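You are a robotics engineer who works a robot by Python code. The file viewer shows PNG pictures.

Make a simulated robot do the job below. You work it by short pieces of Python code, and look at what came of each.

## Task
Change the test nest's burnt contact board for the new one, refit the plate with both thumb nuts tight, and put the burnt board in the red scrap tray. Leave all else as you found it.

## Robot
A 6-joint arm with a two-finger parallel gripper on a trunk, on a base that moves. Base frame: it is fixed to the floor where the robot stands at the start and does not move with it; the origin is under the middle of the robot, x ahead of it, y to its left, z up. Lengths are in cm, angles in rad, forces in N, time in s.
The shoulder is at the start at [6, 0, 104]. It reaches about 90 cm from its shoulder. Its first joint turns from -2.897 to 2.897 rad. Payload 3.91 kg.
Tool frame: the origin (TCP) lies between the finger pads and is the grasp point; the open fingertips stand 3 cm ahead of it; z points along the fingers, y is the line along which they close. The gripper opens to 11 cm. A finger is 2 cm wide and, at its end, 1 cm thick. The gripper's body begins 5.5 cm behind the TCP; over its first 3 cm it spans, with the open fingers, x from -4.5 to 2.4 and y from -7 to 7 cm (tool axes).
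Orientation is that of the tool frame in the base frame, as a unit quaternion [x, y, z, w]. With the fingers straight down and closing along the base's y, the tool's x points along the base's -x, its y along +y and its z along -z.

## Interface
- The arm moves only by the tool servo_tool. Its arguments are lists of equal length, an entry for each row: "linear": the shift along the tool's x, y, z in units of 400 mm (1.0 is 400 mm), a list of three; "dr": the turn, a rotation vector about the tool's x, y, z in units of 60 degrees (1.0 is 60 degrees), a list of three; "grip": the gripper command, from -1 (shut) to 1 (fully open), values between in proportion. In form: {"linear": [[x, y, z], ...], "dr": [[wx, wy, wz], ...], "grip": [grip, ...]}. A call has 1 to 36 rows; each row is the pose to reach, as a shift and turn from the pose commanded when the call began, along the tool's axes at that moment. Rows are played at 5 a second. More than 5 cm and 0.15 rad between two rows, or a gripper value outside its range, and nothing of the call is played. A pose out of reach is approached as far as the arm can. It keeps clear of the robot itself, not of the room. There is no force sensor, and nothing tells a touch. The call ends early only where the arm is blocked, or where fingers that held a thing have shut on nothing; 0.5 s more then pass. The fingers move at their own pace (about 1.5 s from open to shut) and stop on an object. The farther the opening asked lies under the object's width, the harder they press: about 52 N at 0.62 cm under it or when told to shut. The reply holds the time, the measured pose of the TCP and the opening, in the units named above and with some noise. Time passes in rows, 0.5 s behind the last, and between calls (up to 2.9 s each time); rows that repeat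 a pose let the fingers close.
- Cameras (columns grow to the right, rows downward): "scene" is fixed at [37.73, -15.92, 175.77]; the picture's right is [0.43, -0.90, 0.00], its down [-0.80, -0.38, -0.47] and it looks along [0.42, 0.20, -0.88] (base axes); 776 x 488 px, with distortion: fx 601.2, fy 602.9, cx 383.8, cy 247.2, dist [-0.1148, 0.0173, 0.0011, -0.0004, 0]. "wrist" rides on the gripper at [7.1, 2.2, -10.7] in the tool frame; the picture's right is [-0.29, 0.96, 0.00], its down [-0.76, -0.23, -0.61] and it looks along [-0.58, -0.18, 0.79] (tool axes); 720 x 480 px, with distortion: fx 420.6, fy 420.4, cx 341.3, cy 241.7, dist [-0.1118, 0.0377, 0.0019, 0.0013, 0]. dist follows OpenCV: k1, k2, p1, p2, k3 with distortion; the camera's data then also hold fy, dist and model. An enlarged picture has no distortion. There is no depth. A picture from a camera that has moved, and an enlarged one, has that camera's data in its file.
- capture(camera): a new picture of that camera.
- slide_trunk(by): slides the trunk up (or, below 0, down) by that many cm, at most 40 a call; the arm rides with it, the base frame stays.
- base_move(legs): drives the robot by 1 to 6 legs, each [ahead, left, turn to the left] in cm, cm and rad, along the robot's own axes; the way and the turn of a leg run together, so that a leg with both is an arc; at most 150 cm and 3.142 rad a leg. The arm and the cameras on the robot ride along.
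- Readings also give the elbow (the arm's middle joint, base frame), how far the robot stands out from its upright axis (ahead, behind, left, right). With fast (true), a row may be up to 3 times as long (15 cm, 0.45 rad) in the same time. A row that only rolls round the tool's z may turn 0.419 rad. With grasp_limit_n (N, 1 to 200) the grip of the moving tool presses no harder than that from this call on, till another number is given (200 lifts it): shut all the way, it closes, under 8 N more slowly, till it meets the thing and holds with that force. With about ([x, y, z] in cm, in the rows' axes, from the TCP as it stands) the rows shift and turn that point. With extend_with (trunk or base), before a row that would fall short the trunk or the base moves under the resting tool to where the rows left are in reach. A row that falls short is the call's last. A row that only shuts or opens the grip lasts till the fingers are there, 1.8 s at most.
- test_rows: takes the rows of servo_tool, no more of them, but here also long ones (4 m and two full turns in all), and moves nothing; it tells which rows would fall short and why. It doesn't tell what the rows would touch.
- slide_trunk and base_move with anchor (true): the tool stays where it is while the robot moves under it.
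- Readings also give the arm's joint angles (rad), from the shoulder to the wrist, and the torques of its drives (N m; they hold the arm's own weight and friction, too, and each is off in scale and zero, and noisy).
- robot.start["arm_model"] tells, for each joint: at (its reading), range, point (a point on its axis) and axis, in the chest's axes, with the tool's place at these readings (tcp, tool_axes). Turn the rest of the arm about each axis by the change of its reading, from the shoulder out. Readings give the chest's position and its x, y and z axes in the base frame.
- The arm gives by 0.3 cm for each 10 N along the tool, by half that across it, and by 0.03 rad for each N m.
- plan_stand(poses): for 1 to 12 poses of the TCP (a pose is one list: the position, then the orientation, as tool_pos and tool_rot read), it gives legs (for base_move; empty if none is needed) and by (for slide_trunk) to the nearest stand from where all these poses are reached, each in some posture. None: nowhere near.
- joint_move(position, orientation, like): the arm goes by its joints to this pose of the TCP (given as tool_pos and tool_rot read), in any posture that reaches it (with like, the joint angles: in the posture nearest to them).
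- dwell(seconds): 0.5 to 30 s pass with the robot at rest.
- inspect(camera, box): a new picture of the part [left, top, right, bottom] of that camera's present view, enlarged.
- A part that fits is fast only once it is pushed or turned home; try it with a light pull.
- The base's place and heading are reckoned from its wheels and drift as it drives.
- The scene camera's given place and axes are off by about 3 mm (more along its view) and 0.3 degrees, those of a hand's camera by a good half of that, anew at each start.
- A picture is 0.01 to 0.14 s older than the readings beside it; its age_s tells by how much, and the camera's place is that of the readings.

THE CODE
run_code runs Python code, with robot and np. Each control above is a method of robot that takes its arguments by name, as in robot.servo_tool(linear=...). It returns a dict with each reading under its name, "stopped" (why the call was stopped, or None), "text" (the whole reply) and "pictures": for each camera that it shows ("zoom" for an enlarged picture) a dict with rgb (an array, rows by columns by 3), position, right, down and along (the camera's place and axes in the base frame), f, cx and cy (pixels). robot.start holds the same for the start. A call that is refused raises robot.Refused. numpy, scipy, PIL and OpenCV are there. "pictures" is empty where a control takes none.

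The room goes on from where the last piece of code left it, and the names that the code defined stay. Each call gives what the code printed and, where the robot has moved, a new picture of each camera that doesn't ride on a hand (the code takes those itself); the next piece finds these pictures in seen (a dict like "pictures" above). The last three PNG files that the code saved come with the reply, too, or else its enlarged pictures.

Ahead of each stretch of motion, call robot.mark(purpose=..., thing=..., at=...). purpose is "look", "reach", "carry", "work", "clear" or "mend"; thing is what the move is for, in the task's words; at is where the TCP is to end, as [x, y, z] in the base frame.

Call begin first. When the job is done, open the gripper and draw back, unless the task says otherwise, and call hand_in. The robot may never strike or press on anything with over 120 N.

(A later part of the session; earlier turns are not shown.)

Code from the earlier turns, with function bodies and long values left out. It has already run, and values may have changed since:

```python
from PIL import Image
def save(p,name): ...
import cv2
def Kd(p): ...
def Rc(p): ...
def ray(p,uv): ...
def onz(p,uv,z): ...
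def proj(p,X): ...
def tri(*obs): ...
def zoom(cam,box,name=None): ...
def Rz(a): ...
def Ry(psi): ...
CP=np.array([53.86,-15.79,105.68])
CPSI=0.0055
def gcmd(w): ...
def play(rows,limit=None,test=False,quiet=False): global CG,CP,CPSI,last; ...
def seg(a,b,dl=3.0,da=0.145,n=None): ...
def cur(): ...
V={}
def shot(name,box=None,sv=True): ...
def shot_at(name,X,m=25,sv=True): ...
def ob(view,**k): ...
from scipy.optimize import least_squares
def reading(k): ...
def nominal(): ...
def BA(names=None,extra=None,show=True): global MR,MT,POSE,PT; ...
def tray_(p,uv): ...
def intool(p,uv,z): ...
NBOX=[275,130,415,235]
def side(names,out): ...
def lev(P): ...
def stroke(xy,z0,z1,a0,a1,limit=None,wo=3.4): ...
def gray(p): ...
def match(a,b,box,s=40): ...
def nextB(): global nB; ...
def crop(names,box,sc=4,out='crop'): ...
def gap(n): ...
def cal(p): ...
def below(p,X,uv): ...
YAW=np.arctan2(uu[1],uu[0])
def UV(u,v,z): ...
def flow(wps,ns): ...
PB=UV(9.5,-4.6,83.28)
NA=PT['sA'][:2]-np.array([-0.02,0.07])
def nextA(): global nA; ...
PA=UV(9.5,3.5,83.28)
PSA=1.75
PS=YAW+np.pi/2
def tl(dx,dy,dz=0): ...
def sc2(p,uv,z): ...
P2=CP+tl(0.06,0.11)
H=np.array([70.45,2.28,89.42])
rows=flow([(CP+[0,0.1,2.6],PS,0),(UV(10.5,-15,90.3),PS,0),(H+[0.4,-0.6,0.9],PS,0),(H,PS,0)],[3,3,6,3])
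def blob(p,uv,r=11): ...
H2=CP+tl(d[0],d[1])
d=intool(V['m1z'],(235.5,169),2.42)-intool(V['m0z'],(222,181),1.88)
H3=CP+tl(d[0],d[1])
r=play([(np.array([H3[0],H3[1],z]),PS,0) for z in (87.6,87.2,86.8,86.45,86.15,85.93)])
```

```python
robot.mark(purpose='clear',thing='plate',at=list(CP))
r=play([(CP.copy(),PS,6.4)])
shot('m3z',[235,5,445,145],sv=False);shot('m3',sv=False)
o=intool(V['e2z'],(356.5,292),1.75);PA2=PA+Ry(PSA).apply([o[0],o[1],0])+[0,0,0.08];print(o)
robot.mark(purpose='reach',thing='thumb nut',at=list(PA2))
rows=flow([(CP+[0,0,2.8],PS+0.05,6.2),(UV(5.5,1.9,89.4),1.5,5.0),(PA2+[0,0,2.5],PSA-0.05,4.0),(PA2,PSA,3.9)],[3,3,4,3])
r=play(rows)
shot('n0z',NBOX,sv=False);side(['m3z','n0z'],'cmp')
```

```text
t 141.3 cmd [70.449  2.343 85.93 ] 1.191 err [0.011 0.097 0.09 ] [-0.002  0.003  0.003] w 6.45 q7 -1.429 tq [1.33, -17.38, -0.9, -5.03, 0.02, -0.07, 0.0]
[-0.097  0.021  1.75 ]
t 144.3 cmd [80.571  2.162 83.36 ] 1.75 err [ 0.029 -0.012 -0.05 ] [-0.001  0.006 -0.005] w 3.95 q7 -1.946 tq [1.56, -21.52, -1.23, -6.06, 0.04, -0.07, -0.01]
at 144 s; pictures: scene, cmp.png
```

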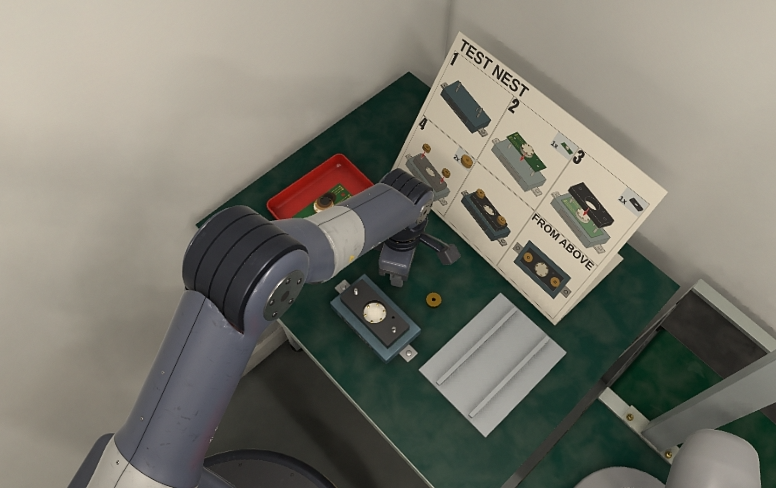

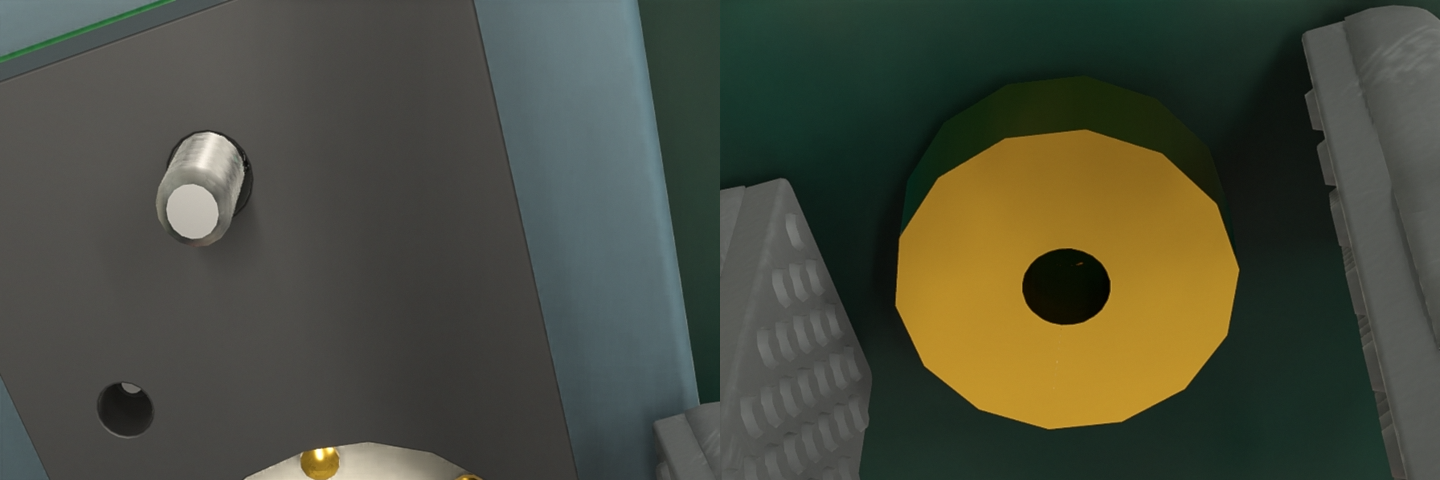

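```python
o=intool(V['n0z'],(346.5,286.5),1.78);print(o)
P2=CP+tl(o[0],o[1]-0.03)
r=play([(P2,PSA,3.3),(P2,PSA,0)],limit=20)
assert 2.1<r['grip_width']<2.7
shot('n1z',NBOX,sv=False)
H=np.array([NA[0],NA[1]+0.03,88.95])
robot.mark(purpose='carry',thing='thumb nut',at=[H[0],H[1],87.7])
rows=flow([(CP+[-0.1,0.05,3.2],PSA+0.2,0),(UV(5,4.1,89.6),2.3,0),(H+[0.2,-0.05,0.6],2.65,0),(H,2.75,0)],[3,3,3,2])
r=play(rows)
shot('o0');shot('o0z',NBOX);shot('o0a',[215,60,440,260]);
```

```text
[-0.046 -0.043  1.78 ]
t 145.8 cmd [80.634  2.22  83.36 ] 1.75 err [ 0.066  0.01  -0.01 ] [ 0.001  0.004 -0.005] w 2.33 q7 -1.944 tq [1.41, -21.37, -0.88, -6.19, 0.09, 0.07, -0.02]
t 148.4 cmd [72.222  6.597 88.95 ] 2.75 err [ 0.038  0.133 -0.01 ] [-0.002  0.002 -0.005] w 2.32 q7 -2.883 tq [0.86, -16.83, -1.27, -5.98, 0.03, -0.04, 0.04]
at 148 s; pictures: scene, o0.png, o0z.png, o0a.png
```

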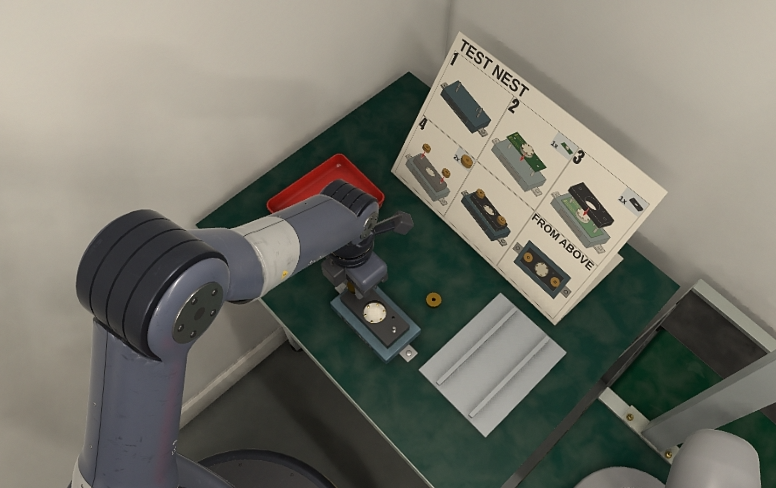

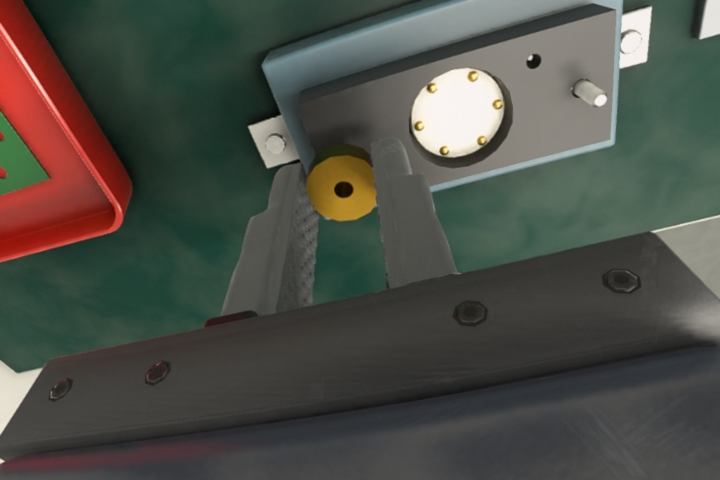

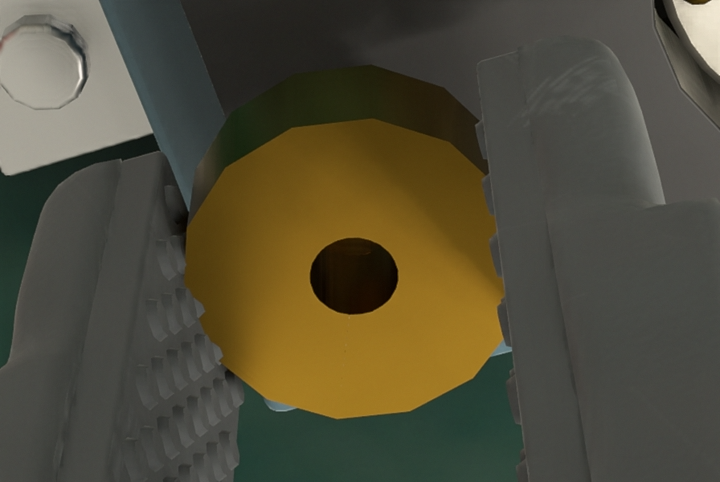

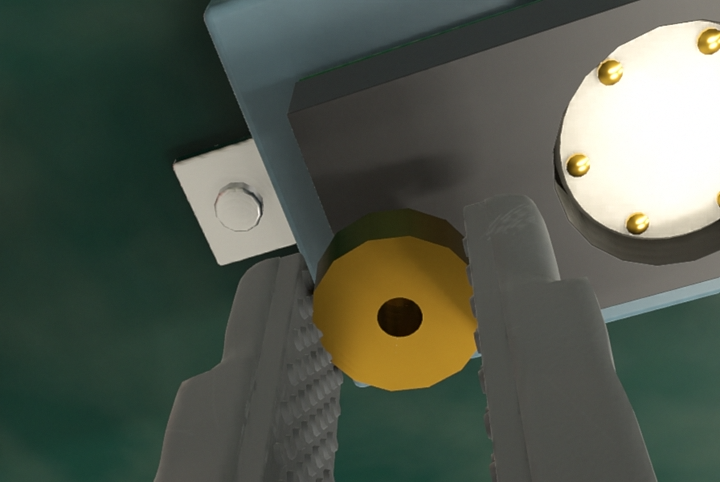

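```python
shot('o0B',[530,0,680,150])
def cropf(n,box,sc,out):
    Image.fromarray(cv2.resize(np.asarray(V[n]['rgb']).astype(np.uint8)[box[1]:box[3],box[0]:box[2]],None,fx=sc,fy=sc,interpolation=cv2.INTER_CUBIC)).save(out+'.png')
cropf('d0',(225,70,345,150),6,'crop');save(V['d0B'],'d0B.png')
```

```text
at 148 s; pictures: o0B.png, crop.png, d0B.png
```

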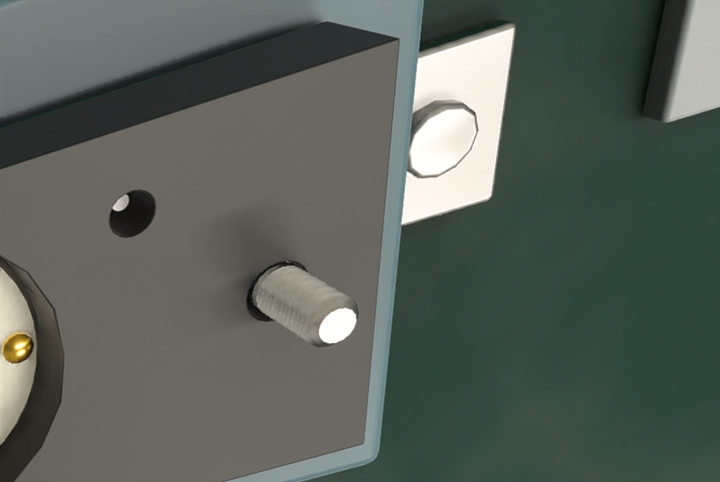

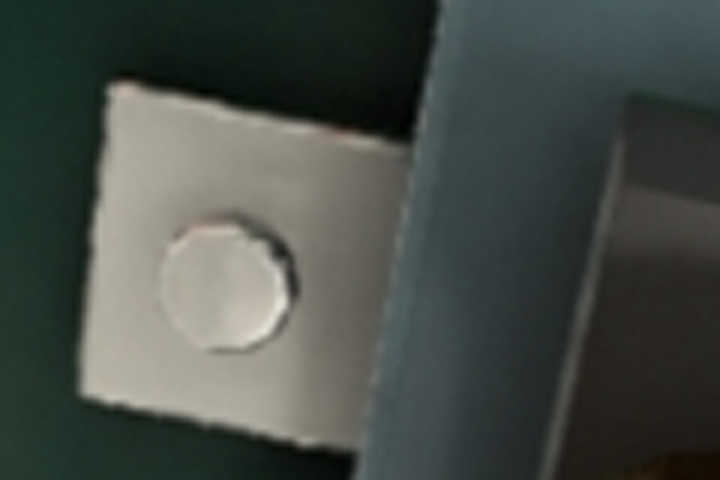

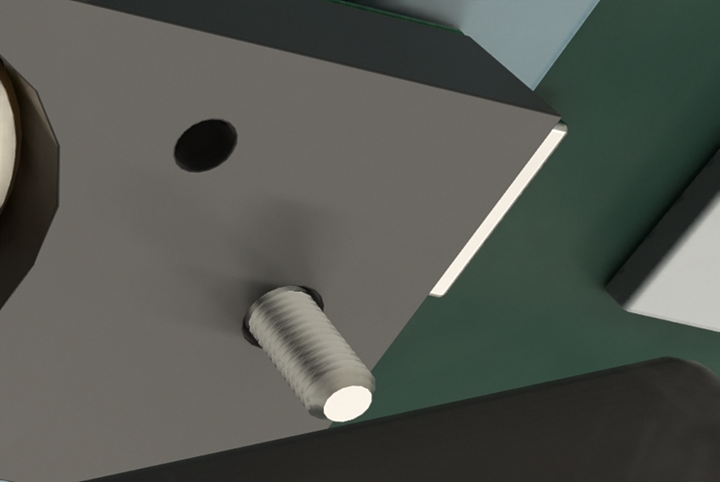

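```python
ob('d0',tAf=(225+(108+.5)/6-.5,70+(81+.5)/6-.5),tAn=(225+(79+.5)/6-.5,70+(396+.5)/6-.5))
ob('d0z',sA=(363,284));ob('d0B',sB=(347.5,403.5),tBf=(568,127),tBn=(440,296),rAn=(625,309))
ob('a2A',tAf=(132,178),tAn=(173,292));ob('b2A',tAn=(574,40),tAf=(541,203))
ob('k1z',sB=(218.5,186));ob('k1y',sA=(406,379))
ob('o0a',tAf=(173,164),tAn=(220,265));ob('o0B',sB=(337.5,326),tBf=(515,24),tBn=(491,198),rAn=(664,122))
BA(extra=lev,show=False)
def inT(k,n): return POSE[k][1].T@(PT[n]-POSE[k][0])
k=V['o0']['k'];print(MT,PT['sA'],PT['sB'],POSE[k][0],inT(k,'sA'),[intool(V['o0z'],(354,275.5),z) for z in (1.75,1.8,1.85)])
print('ref',inT(V['d0']['k'],'sA'),inT(V['b0']['k'],'sB'))
# the nut's depth in the hand from its width
def nutfit(p,pts,R=None,z=None):
    def f(x):
        zz=x[2] if z is None else z;rr=R if z is None else x[2]
        return [np.linalg.norm(intool(p,u,zz)[:2]-x[:2])-rr for u in pts]
    return least_squares(f,[0,0,1.5]).x
zr=inT(V['d0']['k'],'sA')[2]+0.05
x=nutfit(V['d0z'],[(325,125),(407,126),(479,159),(524,216),(536,283),(515,347),(466,395),(397,420),(322,419),(256,391),(208,341),(190,277),(204,211),(252,156)],z=zr);print(zr,x);RN=x[2]
print(nutfit(V['o0z'],[(292,127),(372,118),(449,142),(474,378),(411,411),(337,418),(265,400),(225,167)],R=RN))
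```

```text
[  6.977   2.105 -10.668] [72.193  6.621 85.417] [68.767 -1.956 85.412] [72.358  6.761 88.901] [-0.095  0.188  3.484] [array([0.058, 0.047, 1.75 ]), array([0.03 , 0.039, 1.8  ]), array([0.002, 0.031, 1.85 ])]
ref [-0.053  0.079  1.792] [0.005 0.011 1.744]
1.8417709897414323 [-0.056  0.086  1.311]
[-0.017  0.02   1.866]
at 148 s; pictures: none, as the robot has not moved
```

```python
H2=CP+tl(-0.078,0.168)
r=play([(np.array([H2[0],H2[1],z]),2.75,0) for z in (88.82,88.6,88.3,88.0,87.75)])
shot('o1z',NBOX,sv=False);side(['A4','o1z'],'cmp');print(gap('o1z'))
```

```text
t 149.6 cmd [72.086  6.471 87.75 ] 2.75 err [ 0.214  0.039 -0.03 ] [-0.002  0.002  0.005] w 2.36 q7 -2.896 tq [2.28, -17.18, -0.77, -5.85, -0.12, 0.23, -0.05]
(np.float64(47.90051045816733), np.float64(312.1130104581673))
at 150 s; pictures: scene, cmp.png
```

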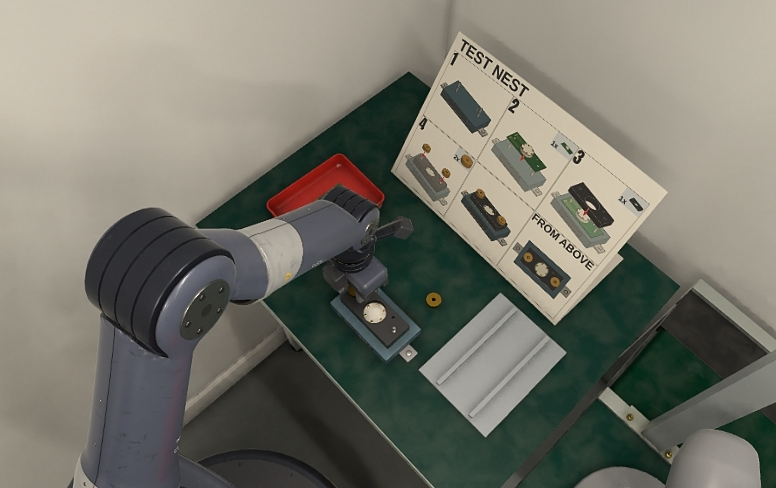

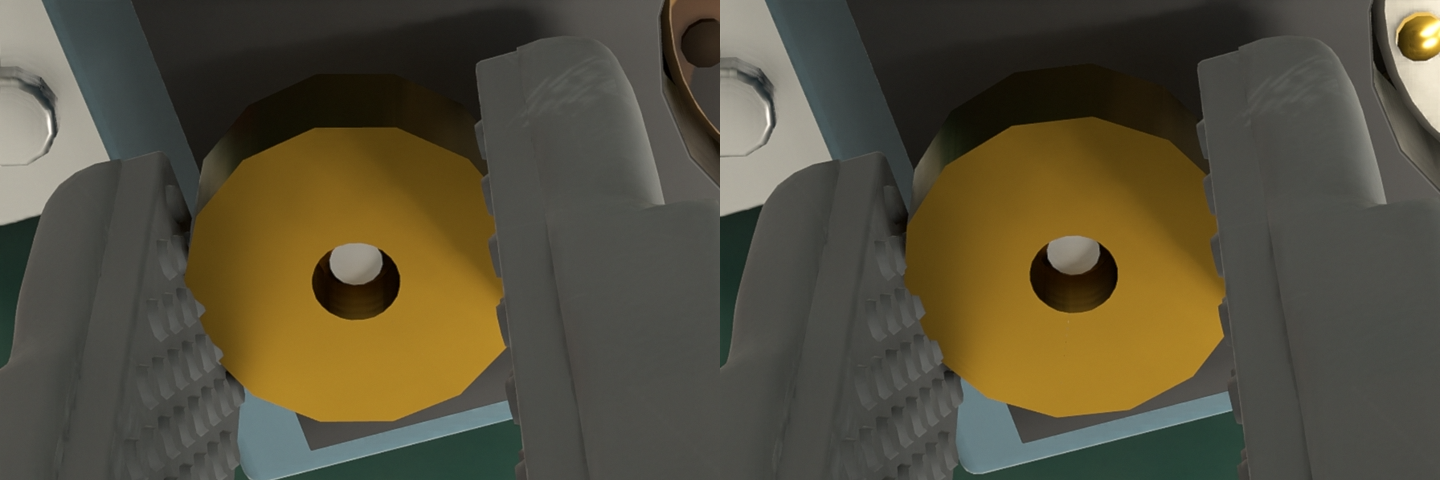

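```python
from scipy.ndimage import gaussian_filter1d
def gap(n):
    im=np.asarray(V[n]['rgb']).astype(float)
    sub=im[205:345,280:430];yel=(sub[:,:,0]>0.72*np.median(sub[-6:,:,0]))&(sub[:,:,2]<0.62*sub[:,:,0])
    nl,lab,st,ce=cv2.connectedComponentsWithStats(cv2.morphologyEx((~yel).astype(np.uint8),cv2.MORPH_CLOSE,np.ones((7,7))))
    i=1+np.argmax(st[1:,4]);cx=280+st[i,0]+st[i,2]//2;yb=205+st[i,1]+st[i,3]
    col=im[:,cx-4:cx+5].mean(1)
    def pk(g,a,b):
        i=a+np.argmax(g[a:b]);return i+0.5*(g[i-1]-g[i+1])/(g[i-1]-2*g[i]+g[i+1])
    h=pk(gaussian_filter1d(col[:,0],1,order=1),yb-5,yb+5);e=pk(-gaussian_filter1d(col[:,2]+col[:,1],1,order=1),int(h)-70,int(h)-5)
    return round(h-e,2),int(cx),round(h-38,1)
print([(n,gap(n)) for n in ['b1z','b3z','B2','B3','B4','B5','d0z','A1','A2','A3','A4','o1z']])
NA2=np.array([72.16,6.53])
robot.mark(purpose='work',thing='thumb nut',at=[*NA2,87.55])
rows=[(np.array([*NA2,87.65]),2.75,0)];rows+=seg(rows[-1],([*NA2,87.55],-2.99,0),da=0.385)
r=play(rows);shot('SA1',NBOX,sv=False);side(['o1z','SA1'],'cmp');print(gap('SA1'))
```

```text
[('b1z', (np.float64(11.16), 352, np.float64(270.2))), ('b3z', (np.float64(17.39), 352, np.float64(268.6))), ('B2', (np.float64(23.13), 353, np.float64(271.8))), ('B3', (np.float64(28.91), 353, np.float64(270.1))), ('B4', (np.float64(34.74), 359, np.float64(291.7))), ('B5', (np.float64(50.87), 354, np.float64(278.0))), ('d0z', (np.float64(11.11), 363, np.float64(280.0))), ('A1', (np.float64(17.44), 355, np.float64(278.6))), ('A2', (np.float64(23.22), 357, np.float64(278.2))), ('A3', (np.float64(29.22), 357, np.float64(285.8))), ('A4', (np.float64(35.01), 356, np.float64(281.2))), ('o1z', (np.float64(38.14), 353, np.float64(274.4)))]
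t 153.2 cmd [72.16  6.53 87.55] -2.99 err [-0.1   0.06  0.06] [ 0.    -0.002  0.003] w 2.35 q7 2.843 tq [1.84, -16.16, -1.12, -4.56, -0.1, 0.05, -0.02]
(np.float64(32.04), 353, np.float64(274.1))
at 153 s; pictures: scene, cmp.png
```

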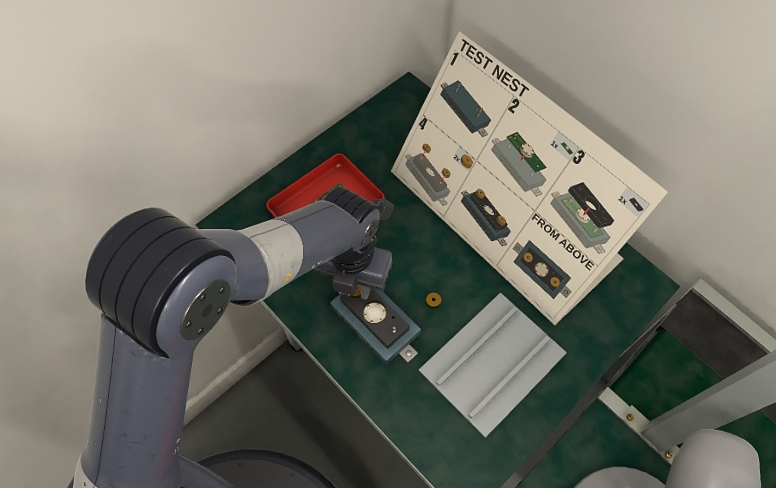

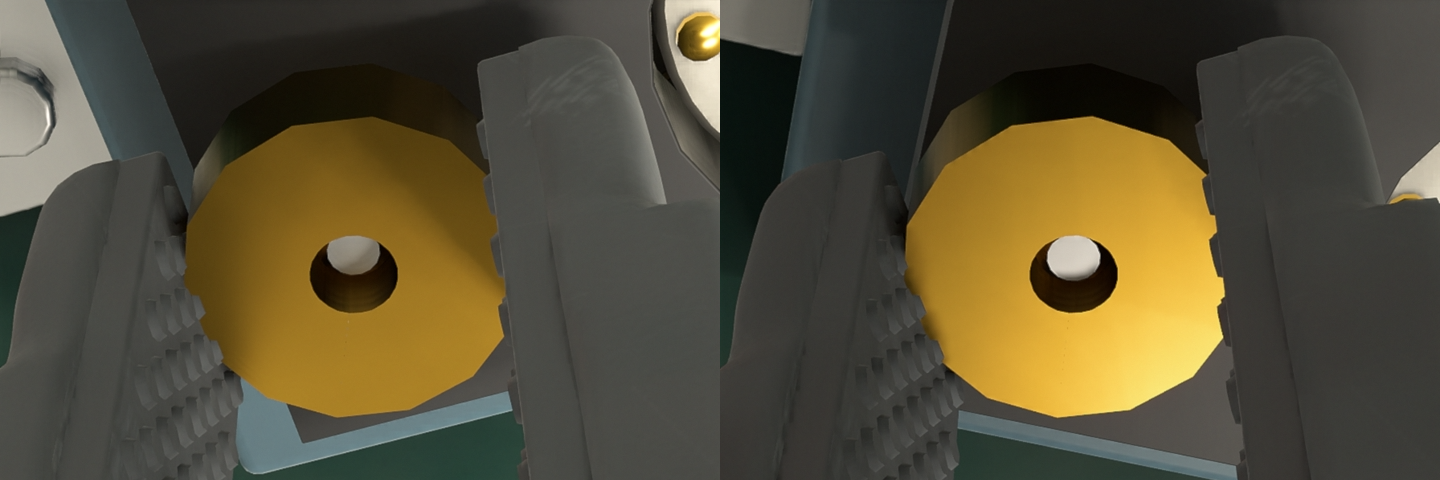

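```python
NA3=np.array([72.2,6.55])
for i in (2,3,4):
    z0=87.62-0.0914*(i-2)
    robot.mark(purpose='work',thing='thumb nut',at=[*NA3,z0-0.11])
    stroke(NA3,z0,z0-0.11,2.75,-2.99)
    shot(f'SA{i}',NBOX,sv=False);d=gap(f'SA{i-1}')[0]-gap(f'SA{i}')[0];print(i,gap(f'SA{i}'),d)
    if abs(d-5.9)>1.2: break
side(['d0z',f'SA{i}'],'cmp')
```

```text
t 160.9 cmd [72.2   6.55 87.51] -2.99 err [ 0.11  0.   -0.14] [0.004 0.004 0.001] w 2.35 q7 2.845 tq [0.68, -17.43, -1.4, -7.02, 0.16, -0.52, 0.07]
2 (np.float64(25.84), 353, np.float64(274.7)) 6.199999999999999
t 168.7 cmd [72.2    6.55  87.419] -2.99 err [-0.02   0.05   0.091] [-0.     0.002 -0.001] w 2.35 q7 2.848 tq [-0.48, -16.66, -0.93, -3.83, 0.31, 0.22, 0.02]
3 (np.float64(19.72), 357, np.float64(279.3)) 6.120000000000001
t 176.5 cmd [72.2    6.55  87.327] -2.99 err [ 0.06  -0.01   0.023] [ 0.     0.    -0.003] w 2.35 q7 2.85 tq [0.25, -17.15, -0.81, -3.75, 0.26, 0.37, 0.04]
4 (np.float64(14.39), 355, np.float64(276.9)) 5.329999999999998
at 176 s; pictures: scene, cmp.png
```

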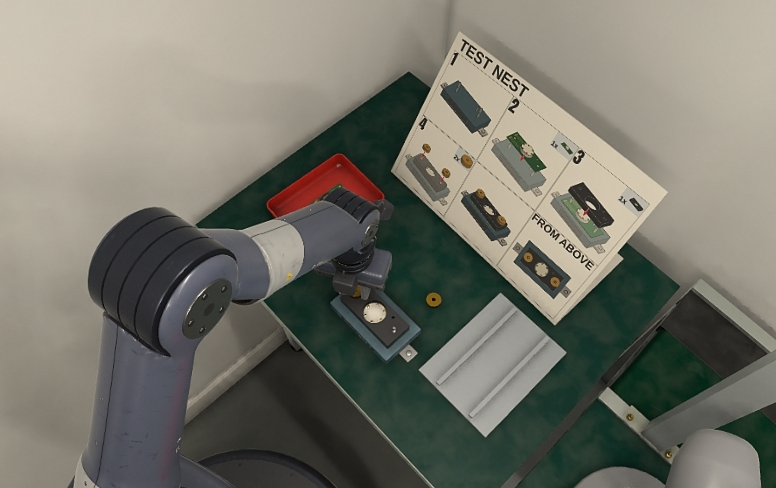

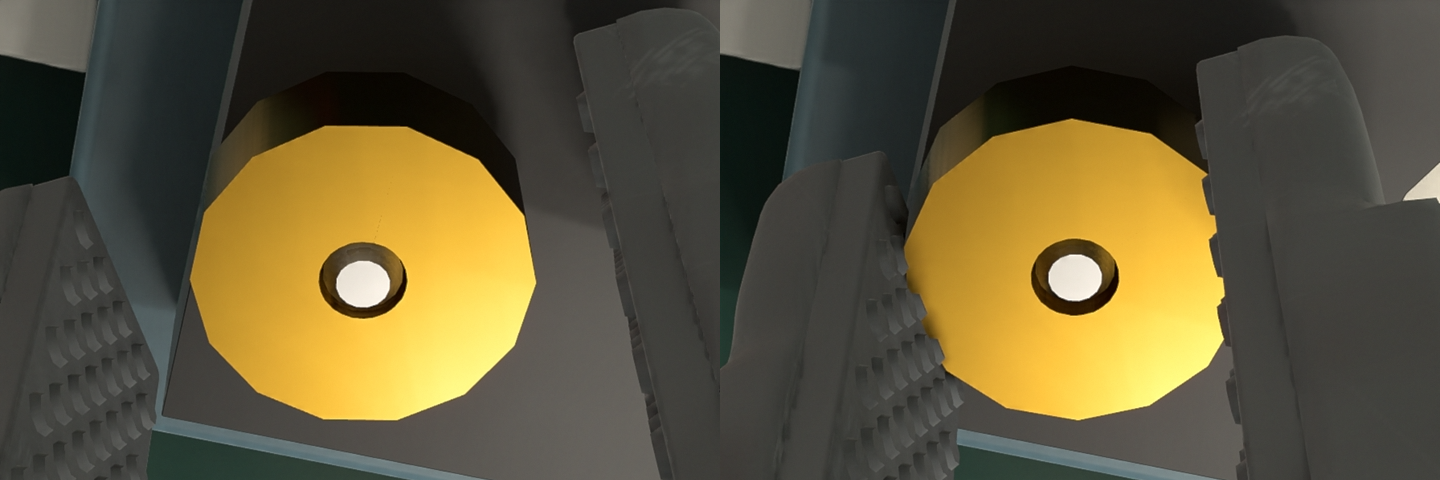

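```python
robot.mark(purpose='work',thing='thumb nut',at=[*NA3,87.3])
rows=[(CP.copy(),CPSI,3.4)]
rows+=seg(rows[-1],([*NA3,87.36],2.75,3.4),da=0.412)
rows+=[rows[-1],(np.array([*NA3,87.36]),2.75,0)]
r=play(rows,limit=40);shot('SA5a',NBOX,sv=False)
rows=seg(cur(),([*NA3,87.32],0.2,0),da=0.37);rows+=seg(rows[-1],([*NA3,87.31],-0.75,0),da=0.2)
r=play(rows);shot('SA5',NBOX,sv=False);print(gap('SA5a'),gap('SA5'));side(['SA5a','SA5'],'cmp')
```

```text
t 181.0 cmd [72.2   6.55 87.36] 2.75 err [ 0.08 -0.03 -0.04] [-0.    -0.     0.003] w 2.44 q7 -2.896 tq [2.14, -18.17, -0.76, -4.74, -0.05, 0.17, -0.08]
t 183.8 cmd [72.2   6.55 87.31] -0.75 err [-0.06 -0.03 -0.04] [-0.001  0.003  0.005] w 2.28 q7 0.606 tq [0.04, -17.97, -1.08, -4.97, 0.55, 0.32, 0.27]
(np.float64(14.25), 356, np.float64(282.0)) (np.float64(11.11), 352, np.float64(271.1))
at 184 s; pictures: scene, cmp.png
```

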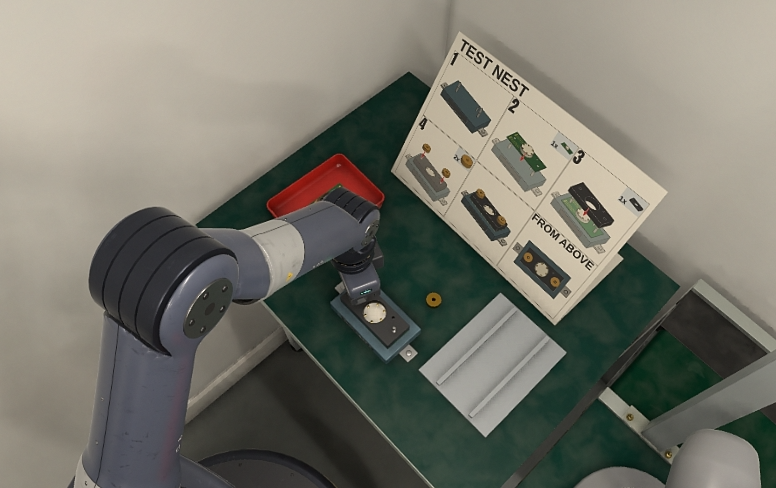

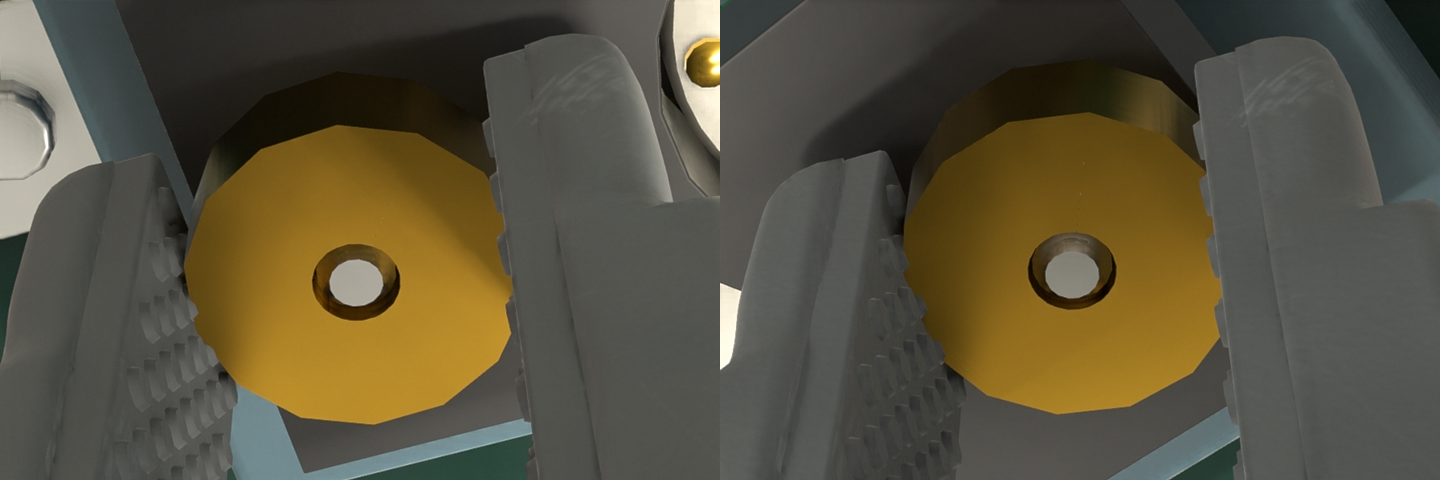

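```python
r=play(seg(cur(),(CP.copy(),-1.15,0),da=0.1),limit=55)
shot('SA6',NBOX,sv=False);print(gap('SA6'));side(['SA5','SA6'],'cmp')
def nutang(n):
    """nut's turn in the room, modulo one facet, from its near rim"""
    p=V[n];g,cx,cy=gap(n);z=1.85;c=intool(p,(cx+0.3,cy),z);im=np.asarray(p['rgb']).astype(np.float32)[:,:,0]
    th=np.linspace(-0.55,0.85,71);rr=np.arange(1.2,1.42,0.004)
    X=np.stack([c[0]+np.outer(np.cos(th),rr),c[1]+np.outer(np.sin(th),rr),np.full((len(th),len(rr)),z)],-1)
    Xc=(X-MT)@MR;u=(Xc[...,0]/Xc[...,2]*p['f']+p['cx']).astype(np.float32);v=(Xc[...,1]/Xc[...,2]*p['f']+p['cy']).astype(np.float32)
    s=cv2.remap(im,u,v,cv2.INTER_LINEAR);e=rr[np.argmin(gaussian_filter1d(s,2,axis=1,order=1),1)]
    A=np.c_[np.ones_like(th),th,th**2,np.cos(14*th),np.sin(14*th)];k=np.linalg.lstsq(A,e,rcond=None)[0]
    a=np.arctan2(k[4],k[3])/14;return round(a,3),round((p['CPSI']-a)%(2*np.pi/14),3)
print([(n,nutang(n)) for n in ('SA4','SA5a','SA5','SA6')])
```

```text
t 184.9 cmd [72.2   6.55 87.31] -1.15 err [-0.1   0.   -0.04] [-0.003  0.002  0.017] w 2.29 q7 0.995 tq [-0.28, -18.04, -1.02, -5.49, 1.05, -0.09, 0.67]
(np.float64(48.04), 344, np.float64(311.5))
[('SA4', (np.float64(-0.181), np.float64(0.332))), ('SA5a', (np.float64(0.181), np.float64(0.326))), ('SA5', (np.float64(-0.099), np.float64(0.246))), ('SA6', (np.float64(0.185), np.float64(0.012)))]
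at 185 s; pictures: scene, cmp.png
```

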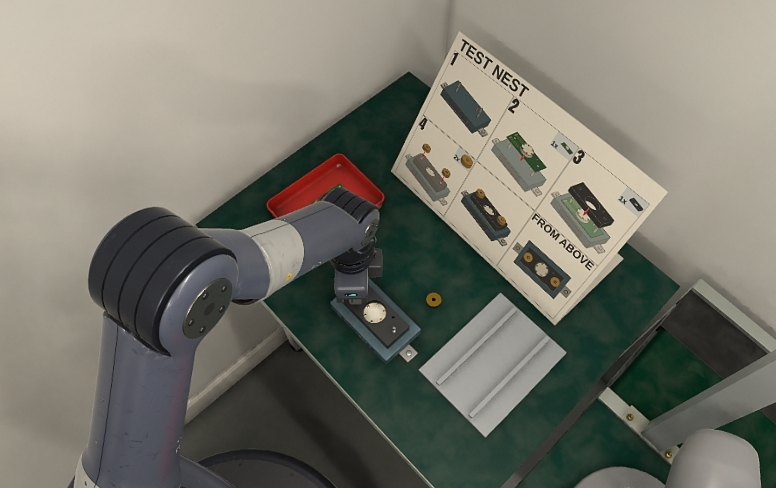

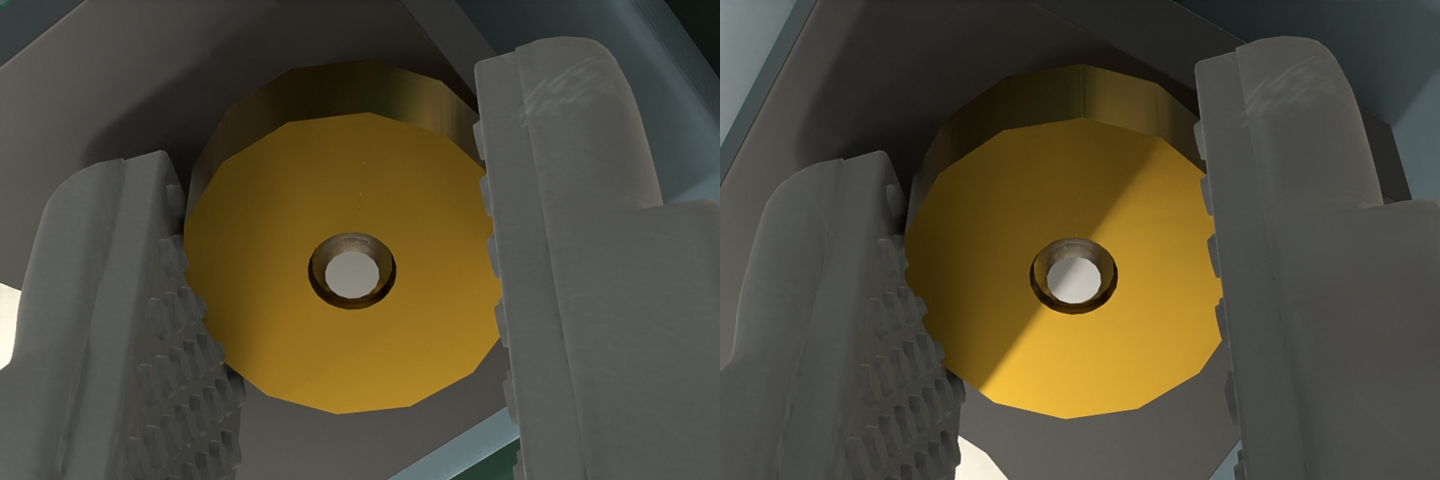

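```python
r=play(seg(cur(),(CP.copy(),-1.42,0),da=0.09))
shot('SA7',NBOX,sv=False);side(['SA6','SA7'],'cmp')
def gapx(n,cx,yb):
    col=np.asarray(V[n]['rgb']).astype(float)[:,cx-4:cx+5].mean(1)
    def pk(g,a,b):
        i=a+np.argmax(g[a:b]);return i+0.5*(g[i-1]-g[i+1])/(g[i-1]-2*g[i]+g[i+1])
    h=pk(gaussian_filter1d(col[:,0],1,order=1),yb-6,yb+6);e=pk(-gaussian_filter1d(col[:,2]+col[:,1],1,order=1),int(h)-20,int(h)-5);return h-e
print(gapx('SA6',354,314))
```

```text
t 185.8 cmd [72.2   6.55 87.31] -1.42 err [-0.1   0.01 -0.06] [-0.005  0.004  0.016] w 2.43 q7 1.265 tq [0.53, -17.22, -1.06, -6.26, 0.6, -0.48, 0.47]
11.013320777315187
at 186 s; pictures: scene, cmp.png
```

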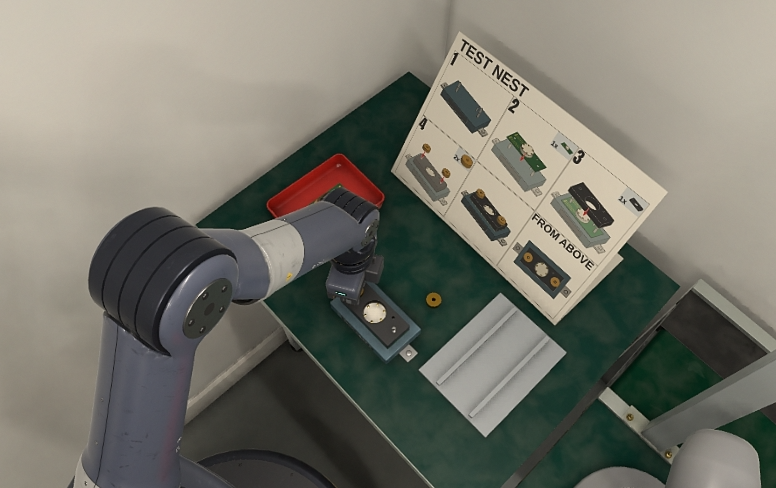

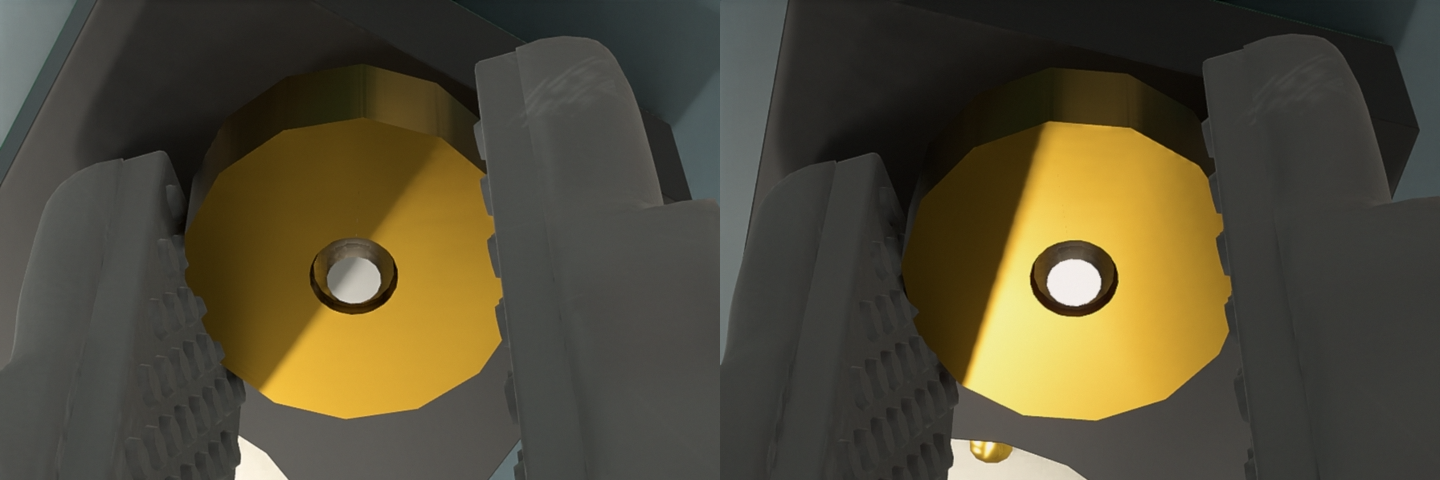

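```python
robot.mark(purpose='clear',thing='thumb nut',at=list(CP))
r=play([(CP.copy(),CPSI,3.9)])
shot('SA8',NBOX,sv=False)
o=intool(V['c2z'],(360,279.5),1.77);PB2=PB+Ry(YAW).apply([o[0],o[1],0])+[0,0,0.08];PSB=YAW+0.8976;print(o)
robot.mark(purpose='reach',thing='thumb nut',at=list(PB2))
rows=flow([(CP+[0,0,2.1],CPSI+0.25,3.9),(UV(6,-1.2,89.2),-0.3,3.9),(PB2+[0,0,2.4],PSB-0.15,3.9),(PB2,PSB,3.9)],[2,4,4,3])
r=play(rows)
shot('p0z',NBOX,sv=False);side(['SA8','p0z'],'cmp')
```

```text
t 186.5 cmd [72.2   6.55 87.31] -1.42 err [ 0.08  0.05 -0.07] [-0.     0.003 -0.004] w 3.91 q7 1.285 tq [1.5, -17.7, -1.19, -5.22, -0.05, 0.06, -0.01]
[0.001 0.077 1.77 ]
t 190.2 cmd [77.632 -5.38  83.36 ] 0.518 err [-0.012 -0.02  -0.05 ] [-0.001  0.004  0.002] w 3.91 q7 -0.86 tq [0.98, -21.1, -1.14, -5.66, 0.02, -0.09, 0.02]
at 190 s; pictures: scene, cmp.png
```

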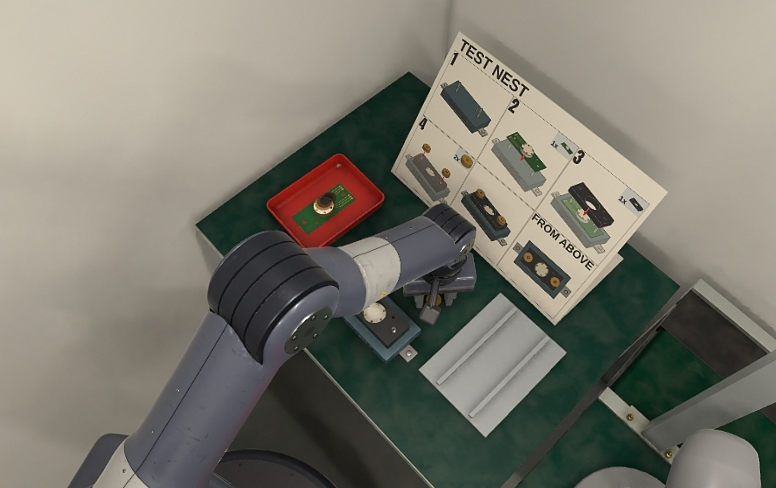

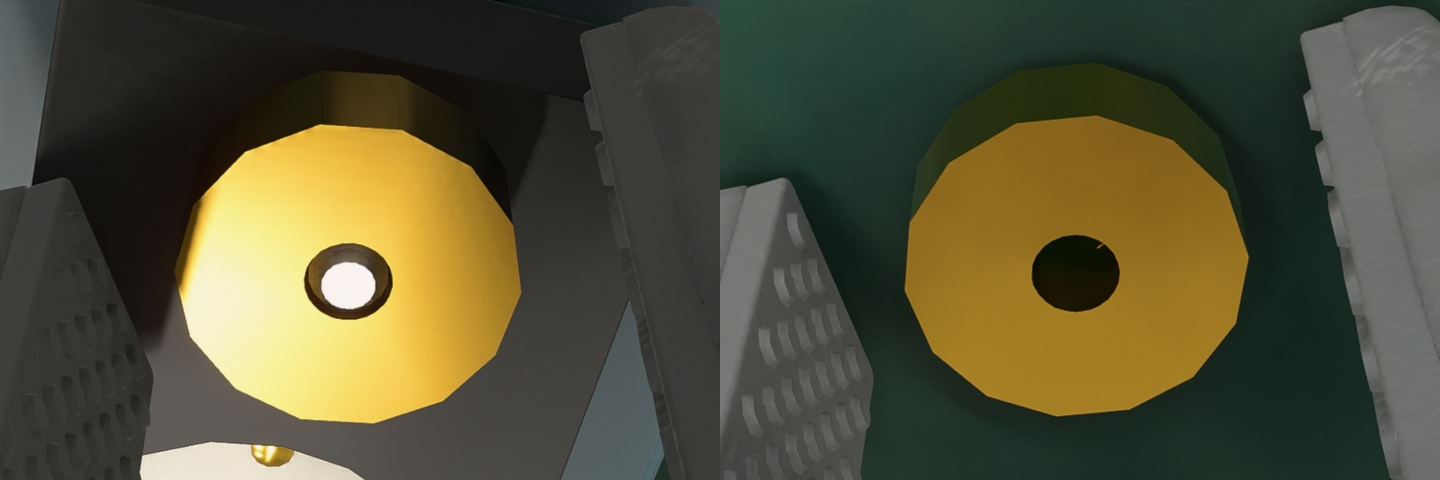

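```python
r=play([(CP.copy(),PSB,0)],limit=20)
assert 2.1<r['grip_width']<2.7
H=np.array([PT['sB'][0]-0.0,PT['sB'][1]-0.04,88.95])
robot.mark(purpose='carry',thing='thumb nut',at=[H[0],H[1],87.7])
rows=flow([(CP+[-0.1,0.05,3.2],PSB+0.43,0),(UV(5,-4.6,89.6),1.65,0),(H+[0.2,-0.05,0.6],2.35,0),(H,2.55,0)],[3,3,3,2])
r=play(rows)
shot('q0',sv=False);shot('q0z',NBOX);shot('q0a',[320,10,520,140]);shot('q0A',[90,170,240,300]);
```

```text
t 191.8 cmd [77.632 -5.38  83.36 ] 0.518 err [-0.042 -0.03  -0.06 ] [ 0.003  0.003 -0.   ] w 2.36 q7 -0.864 tq [1.05, -21.58, -1.32, -5.62, -0.02, -0.01, 0.0]
t 195.2 cmd [68.767 -1.996 88.95 ] 2.55 err [0.073 0.086 0.   ] [-0.003  0.005 -0.001] w 2.36 q7 -2.885 tq [1.03, -17.45, -1.0, -5.32, -0.01, -0.02, 0.02]
at 195 s; pictures: scene, q0z.png, q0a.png, q0A.png
```

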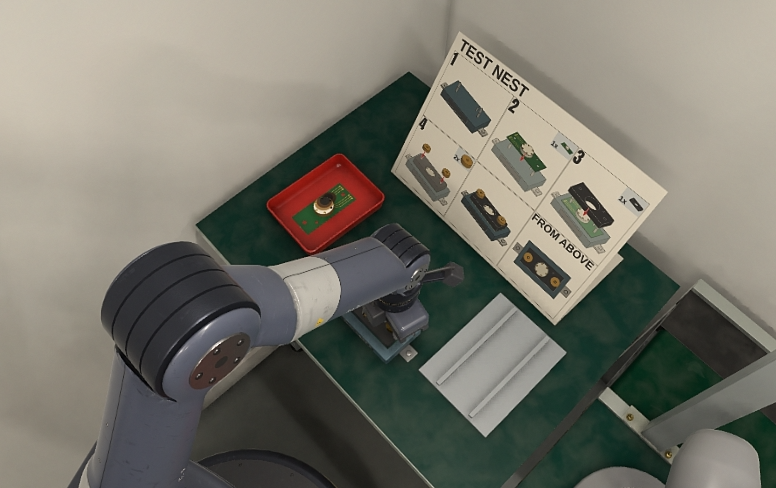

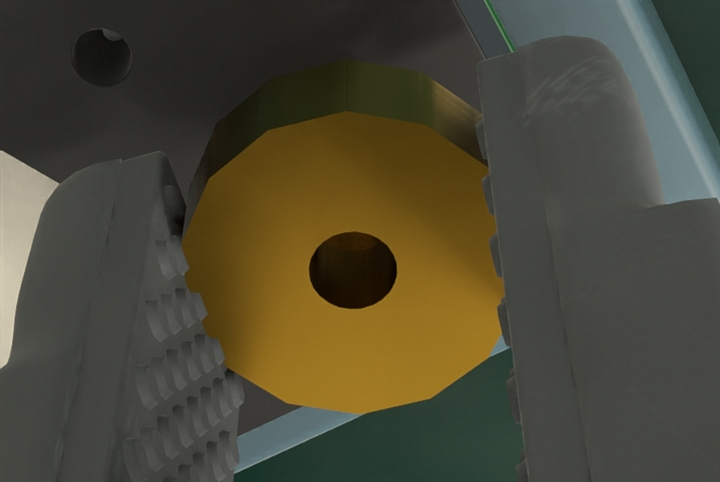

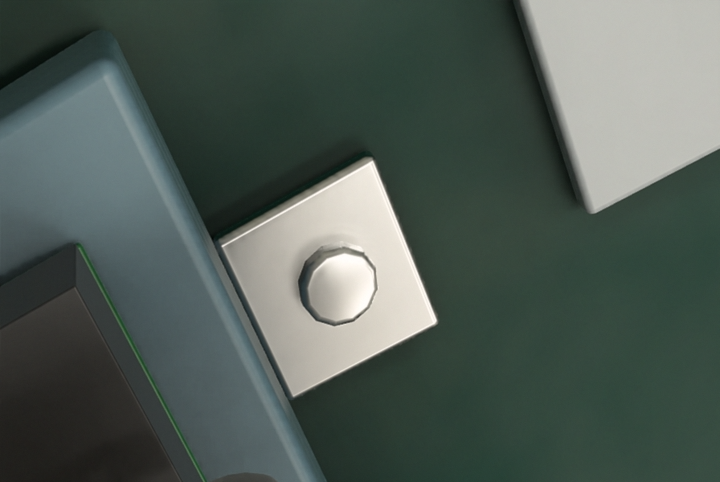

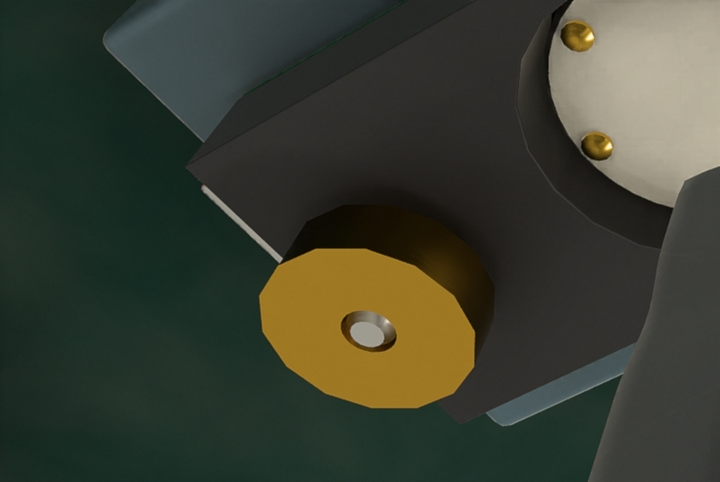

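```python
ob('q0a',tBf=(373,158),tBn=(438,323),rAn=(592,213));ob('q0A',sA=(367,334),tAf=(200,188))
BA(extra=lev,show=False)
k=V['q0']['k'];s_=inT(k,'sB');n_=nutfit(V['q0z'],[(269,130),(348,111),(427,125),(431,398),(362,413),(288,403),(210,177)],R=RN);print(s_,n_,intool(V['q0z'],(353,270),1.85))
d=s_-intool(V['q0z'],(353,270),1.85);assert np.hypot(d[0],d[1])<0.3
H2=CP+tl(d[0],d[1])
r=play([(np.array([H2[0],H2[1],z]),2.55,0) for z in (88.82,88.6,88.3,88.0,87.75)])
shot('SB0',NBOX,sv=False);side(['B4','SB0'],'cmp');print(gap('SB0'))
```

```text
[-0.06   0.102  3.485] [0.017 0.017 1.915] [0.058 0.028 1.85 ]
t 196.7 cmd [68.628 -1.991 87.75 ] 2.55 err [0.052 0.041 0.   ] [-0.004 -0.001 -0.001] w 2.36 q7 -2.883 tq [0.53, -16.27, -0.79, -4.45, 0.31, 0.6, -0.03]
(np.float64(37.92), 352, np.float64(266.7))
at 197 s; pictures: scene, cmp.png
```

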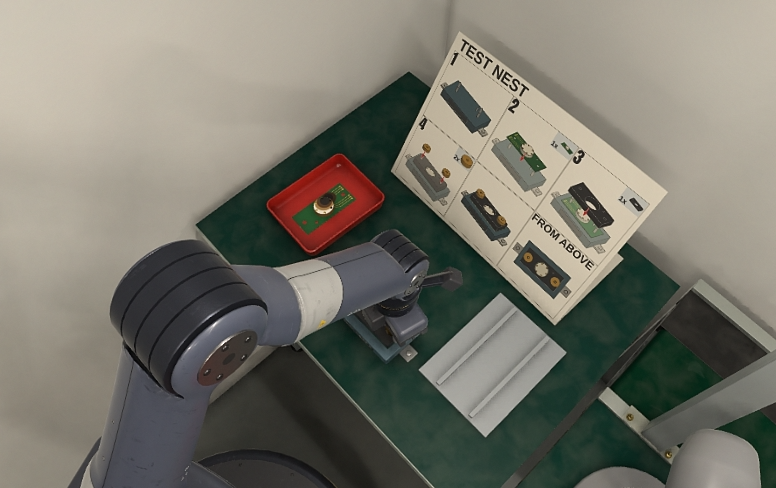

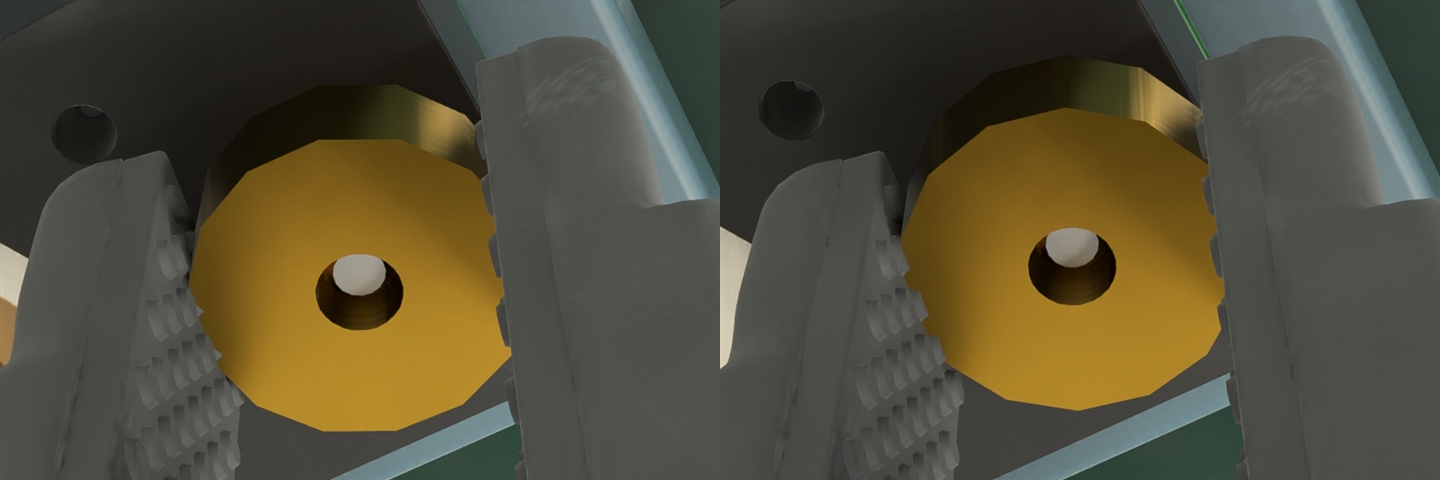

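```python
NB2=np.array([68.72,-1.99]);NB3=np.array([68.76,-2.0])
robot.mark(purpose='work',thing='thumb nut',at=[*NB2,87.58])
rows=seg(cur(),([*NB2,87.58],-3.19,0),da=0.385)
r=play(rows);shot('SB1',NBOX,sv=False);d=gap('SB0')[0]-gap('SB1')[0];print(gap('SB1'),d);i=1
if abs(d-5.9)<1.2:
    for i in (2,3,4):
        z0=87.62-0.0914*(i-2)
        robot.mark(purpose='work',thing='thumb nut',at=[*NB3,z0-0.11])
        stroke(NB3,z0,z0-0.11,2.55,-3.19)
        shot(f'SB{i}',NBOX,sv=False);d=gap(f'SB{i-1}')[0]-gap(f'SB{i}')[0];print(i,gap(f'SB{i}'),d)
        if abs(d-5.9)>1.2: break
side(['b1z',f'SB{i}'],'cmp')
```

```text
t 200.1 cmd [68.72 -1.99 87.58] -3.19 err [ 0.02  0.15 -0.02] [ 0.     0.002 -0.004] w 2.36 q7 2.855 tq [0.23, -16.09, -0.77, -4.56, 0.52, 0.2, 0.06]
(np.float64(31.96), 352, np.float64(266.7)) 5.960000000000001
t 207.6 cmd [68.76 -2.   87.51] -3.19 err [-0.04  0.06  0.  ] [-0.    -0.004  0.004] w 2.36 q7 2.845 tq [2.05, -16.07, -0.88, -4.75, -0.31, 0.01, 0.03]
2 (np.float64(25.76), 354, np.float64(274.0)) 6.199999999999999
t 215.4 cmd [68.76  -2.    87.419] -3.19 err [-0.02  -0.11   0.001] [ 0.002 -0.     0.002] w 2.36 q7 2.847 tq [2.54, -17.73, -0.61, -5.74, -0.07, 0.05, -0.07]
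3 (np.float64(19.75), 356, np.float64(279.2)) 6.010000000000002
t 223.2 cmd [68.76  -2.    87.327] -3.19 err [-0.02  -0.01  -0.027] [0. 0. 0.] w 2.36 q7 2.852 tq [1.39, -17.59, -0.87, -6.67, 0.27, -0.4, 0.03]
4 (np.float64(14.05), 354, np.float64(275.2)) 5.699999999999999
at 223 s; pictures: scene, cmp.png
```

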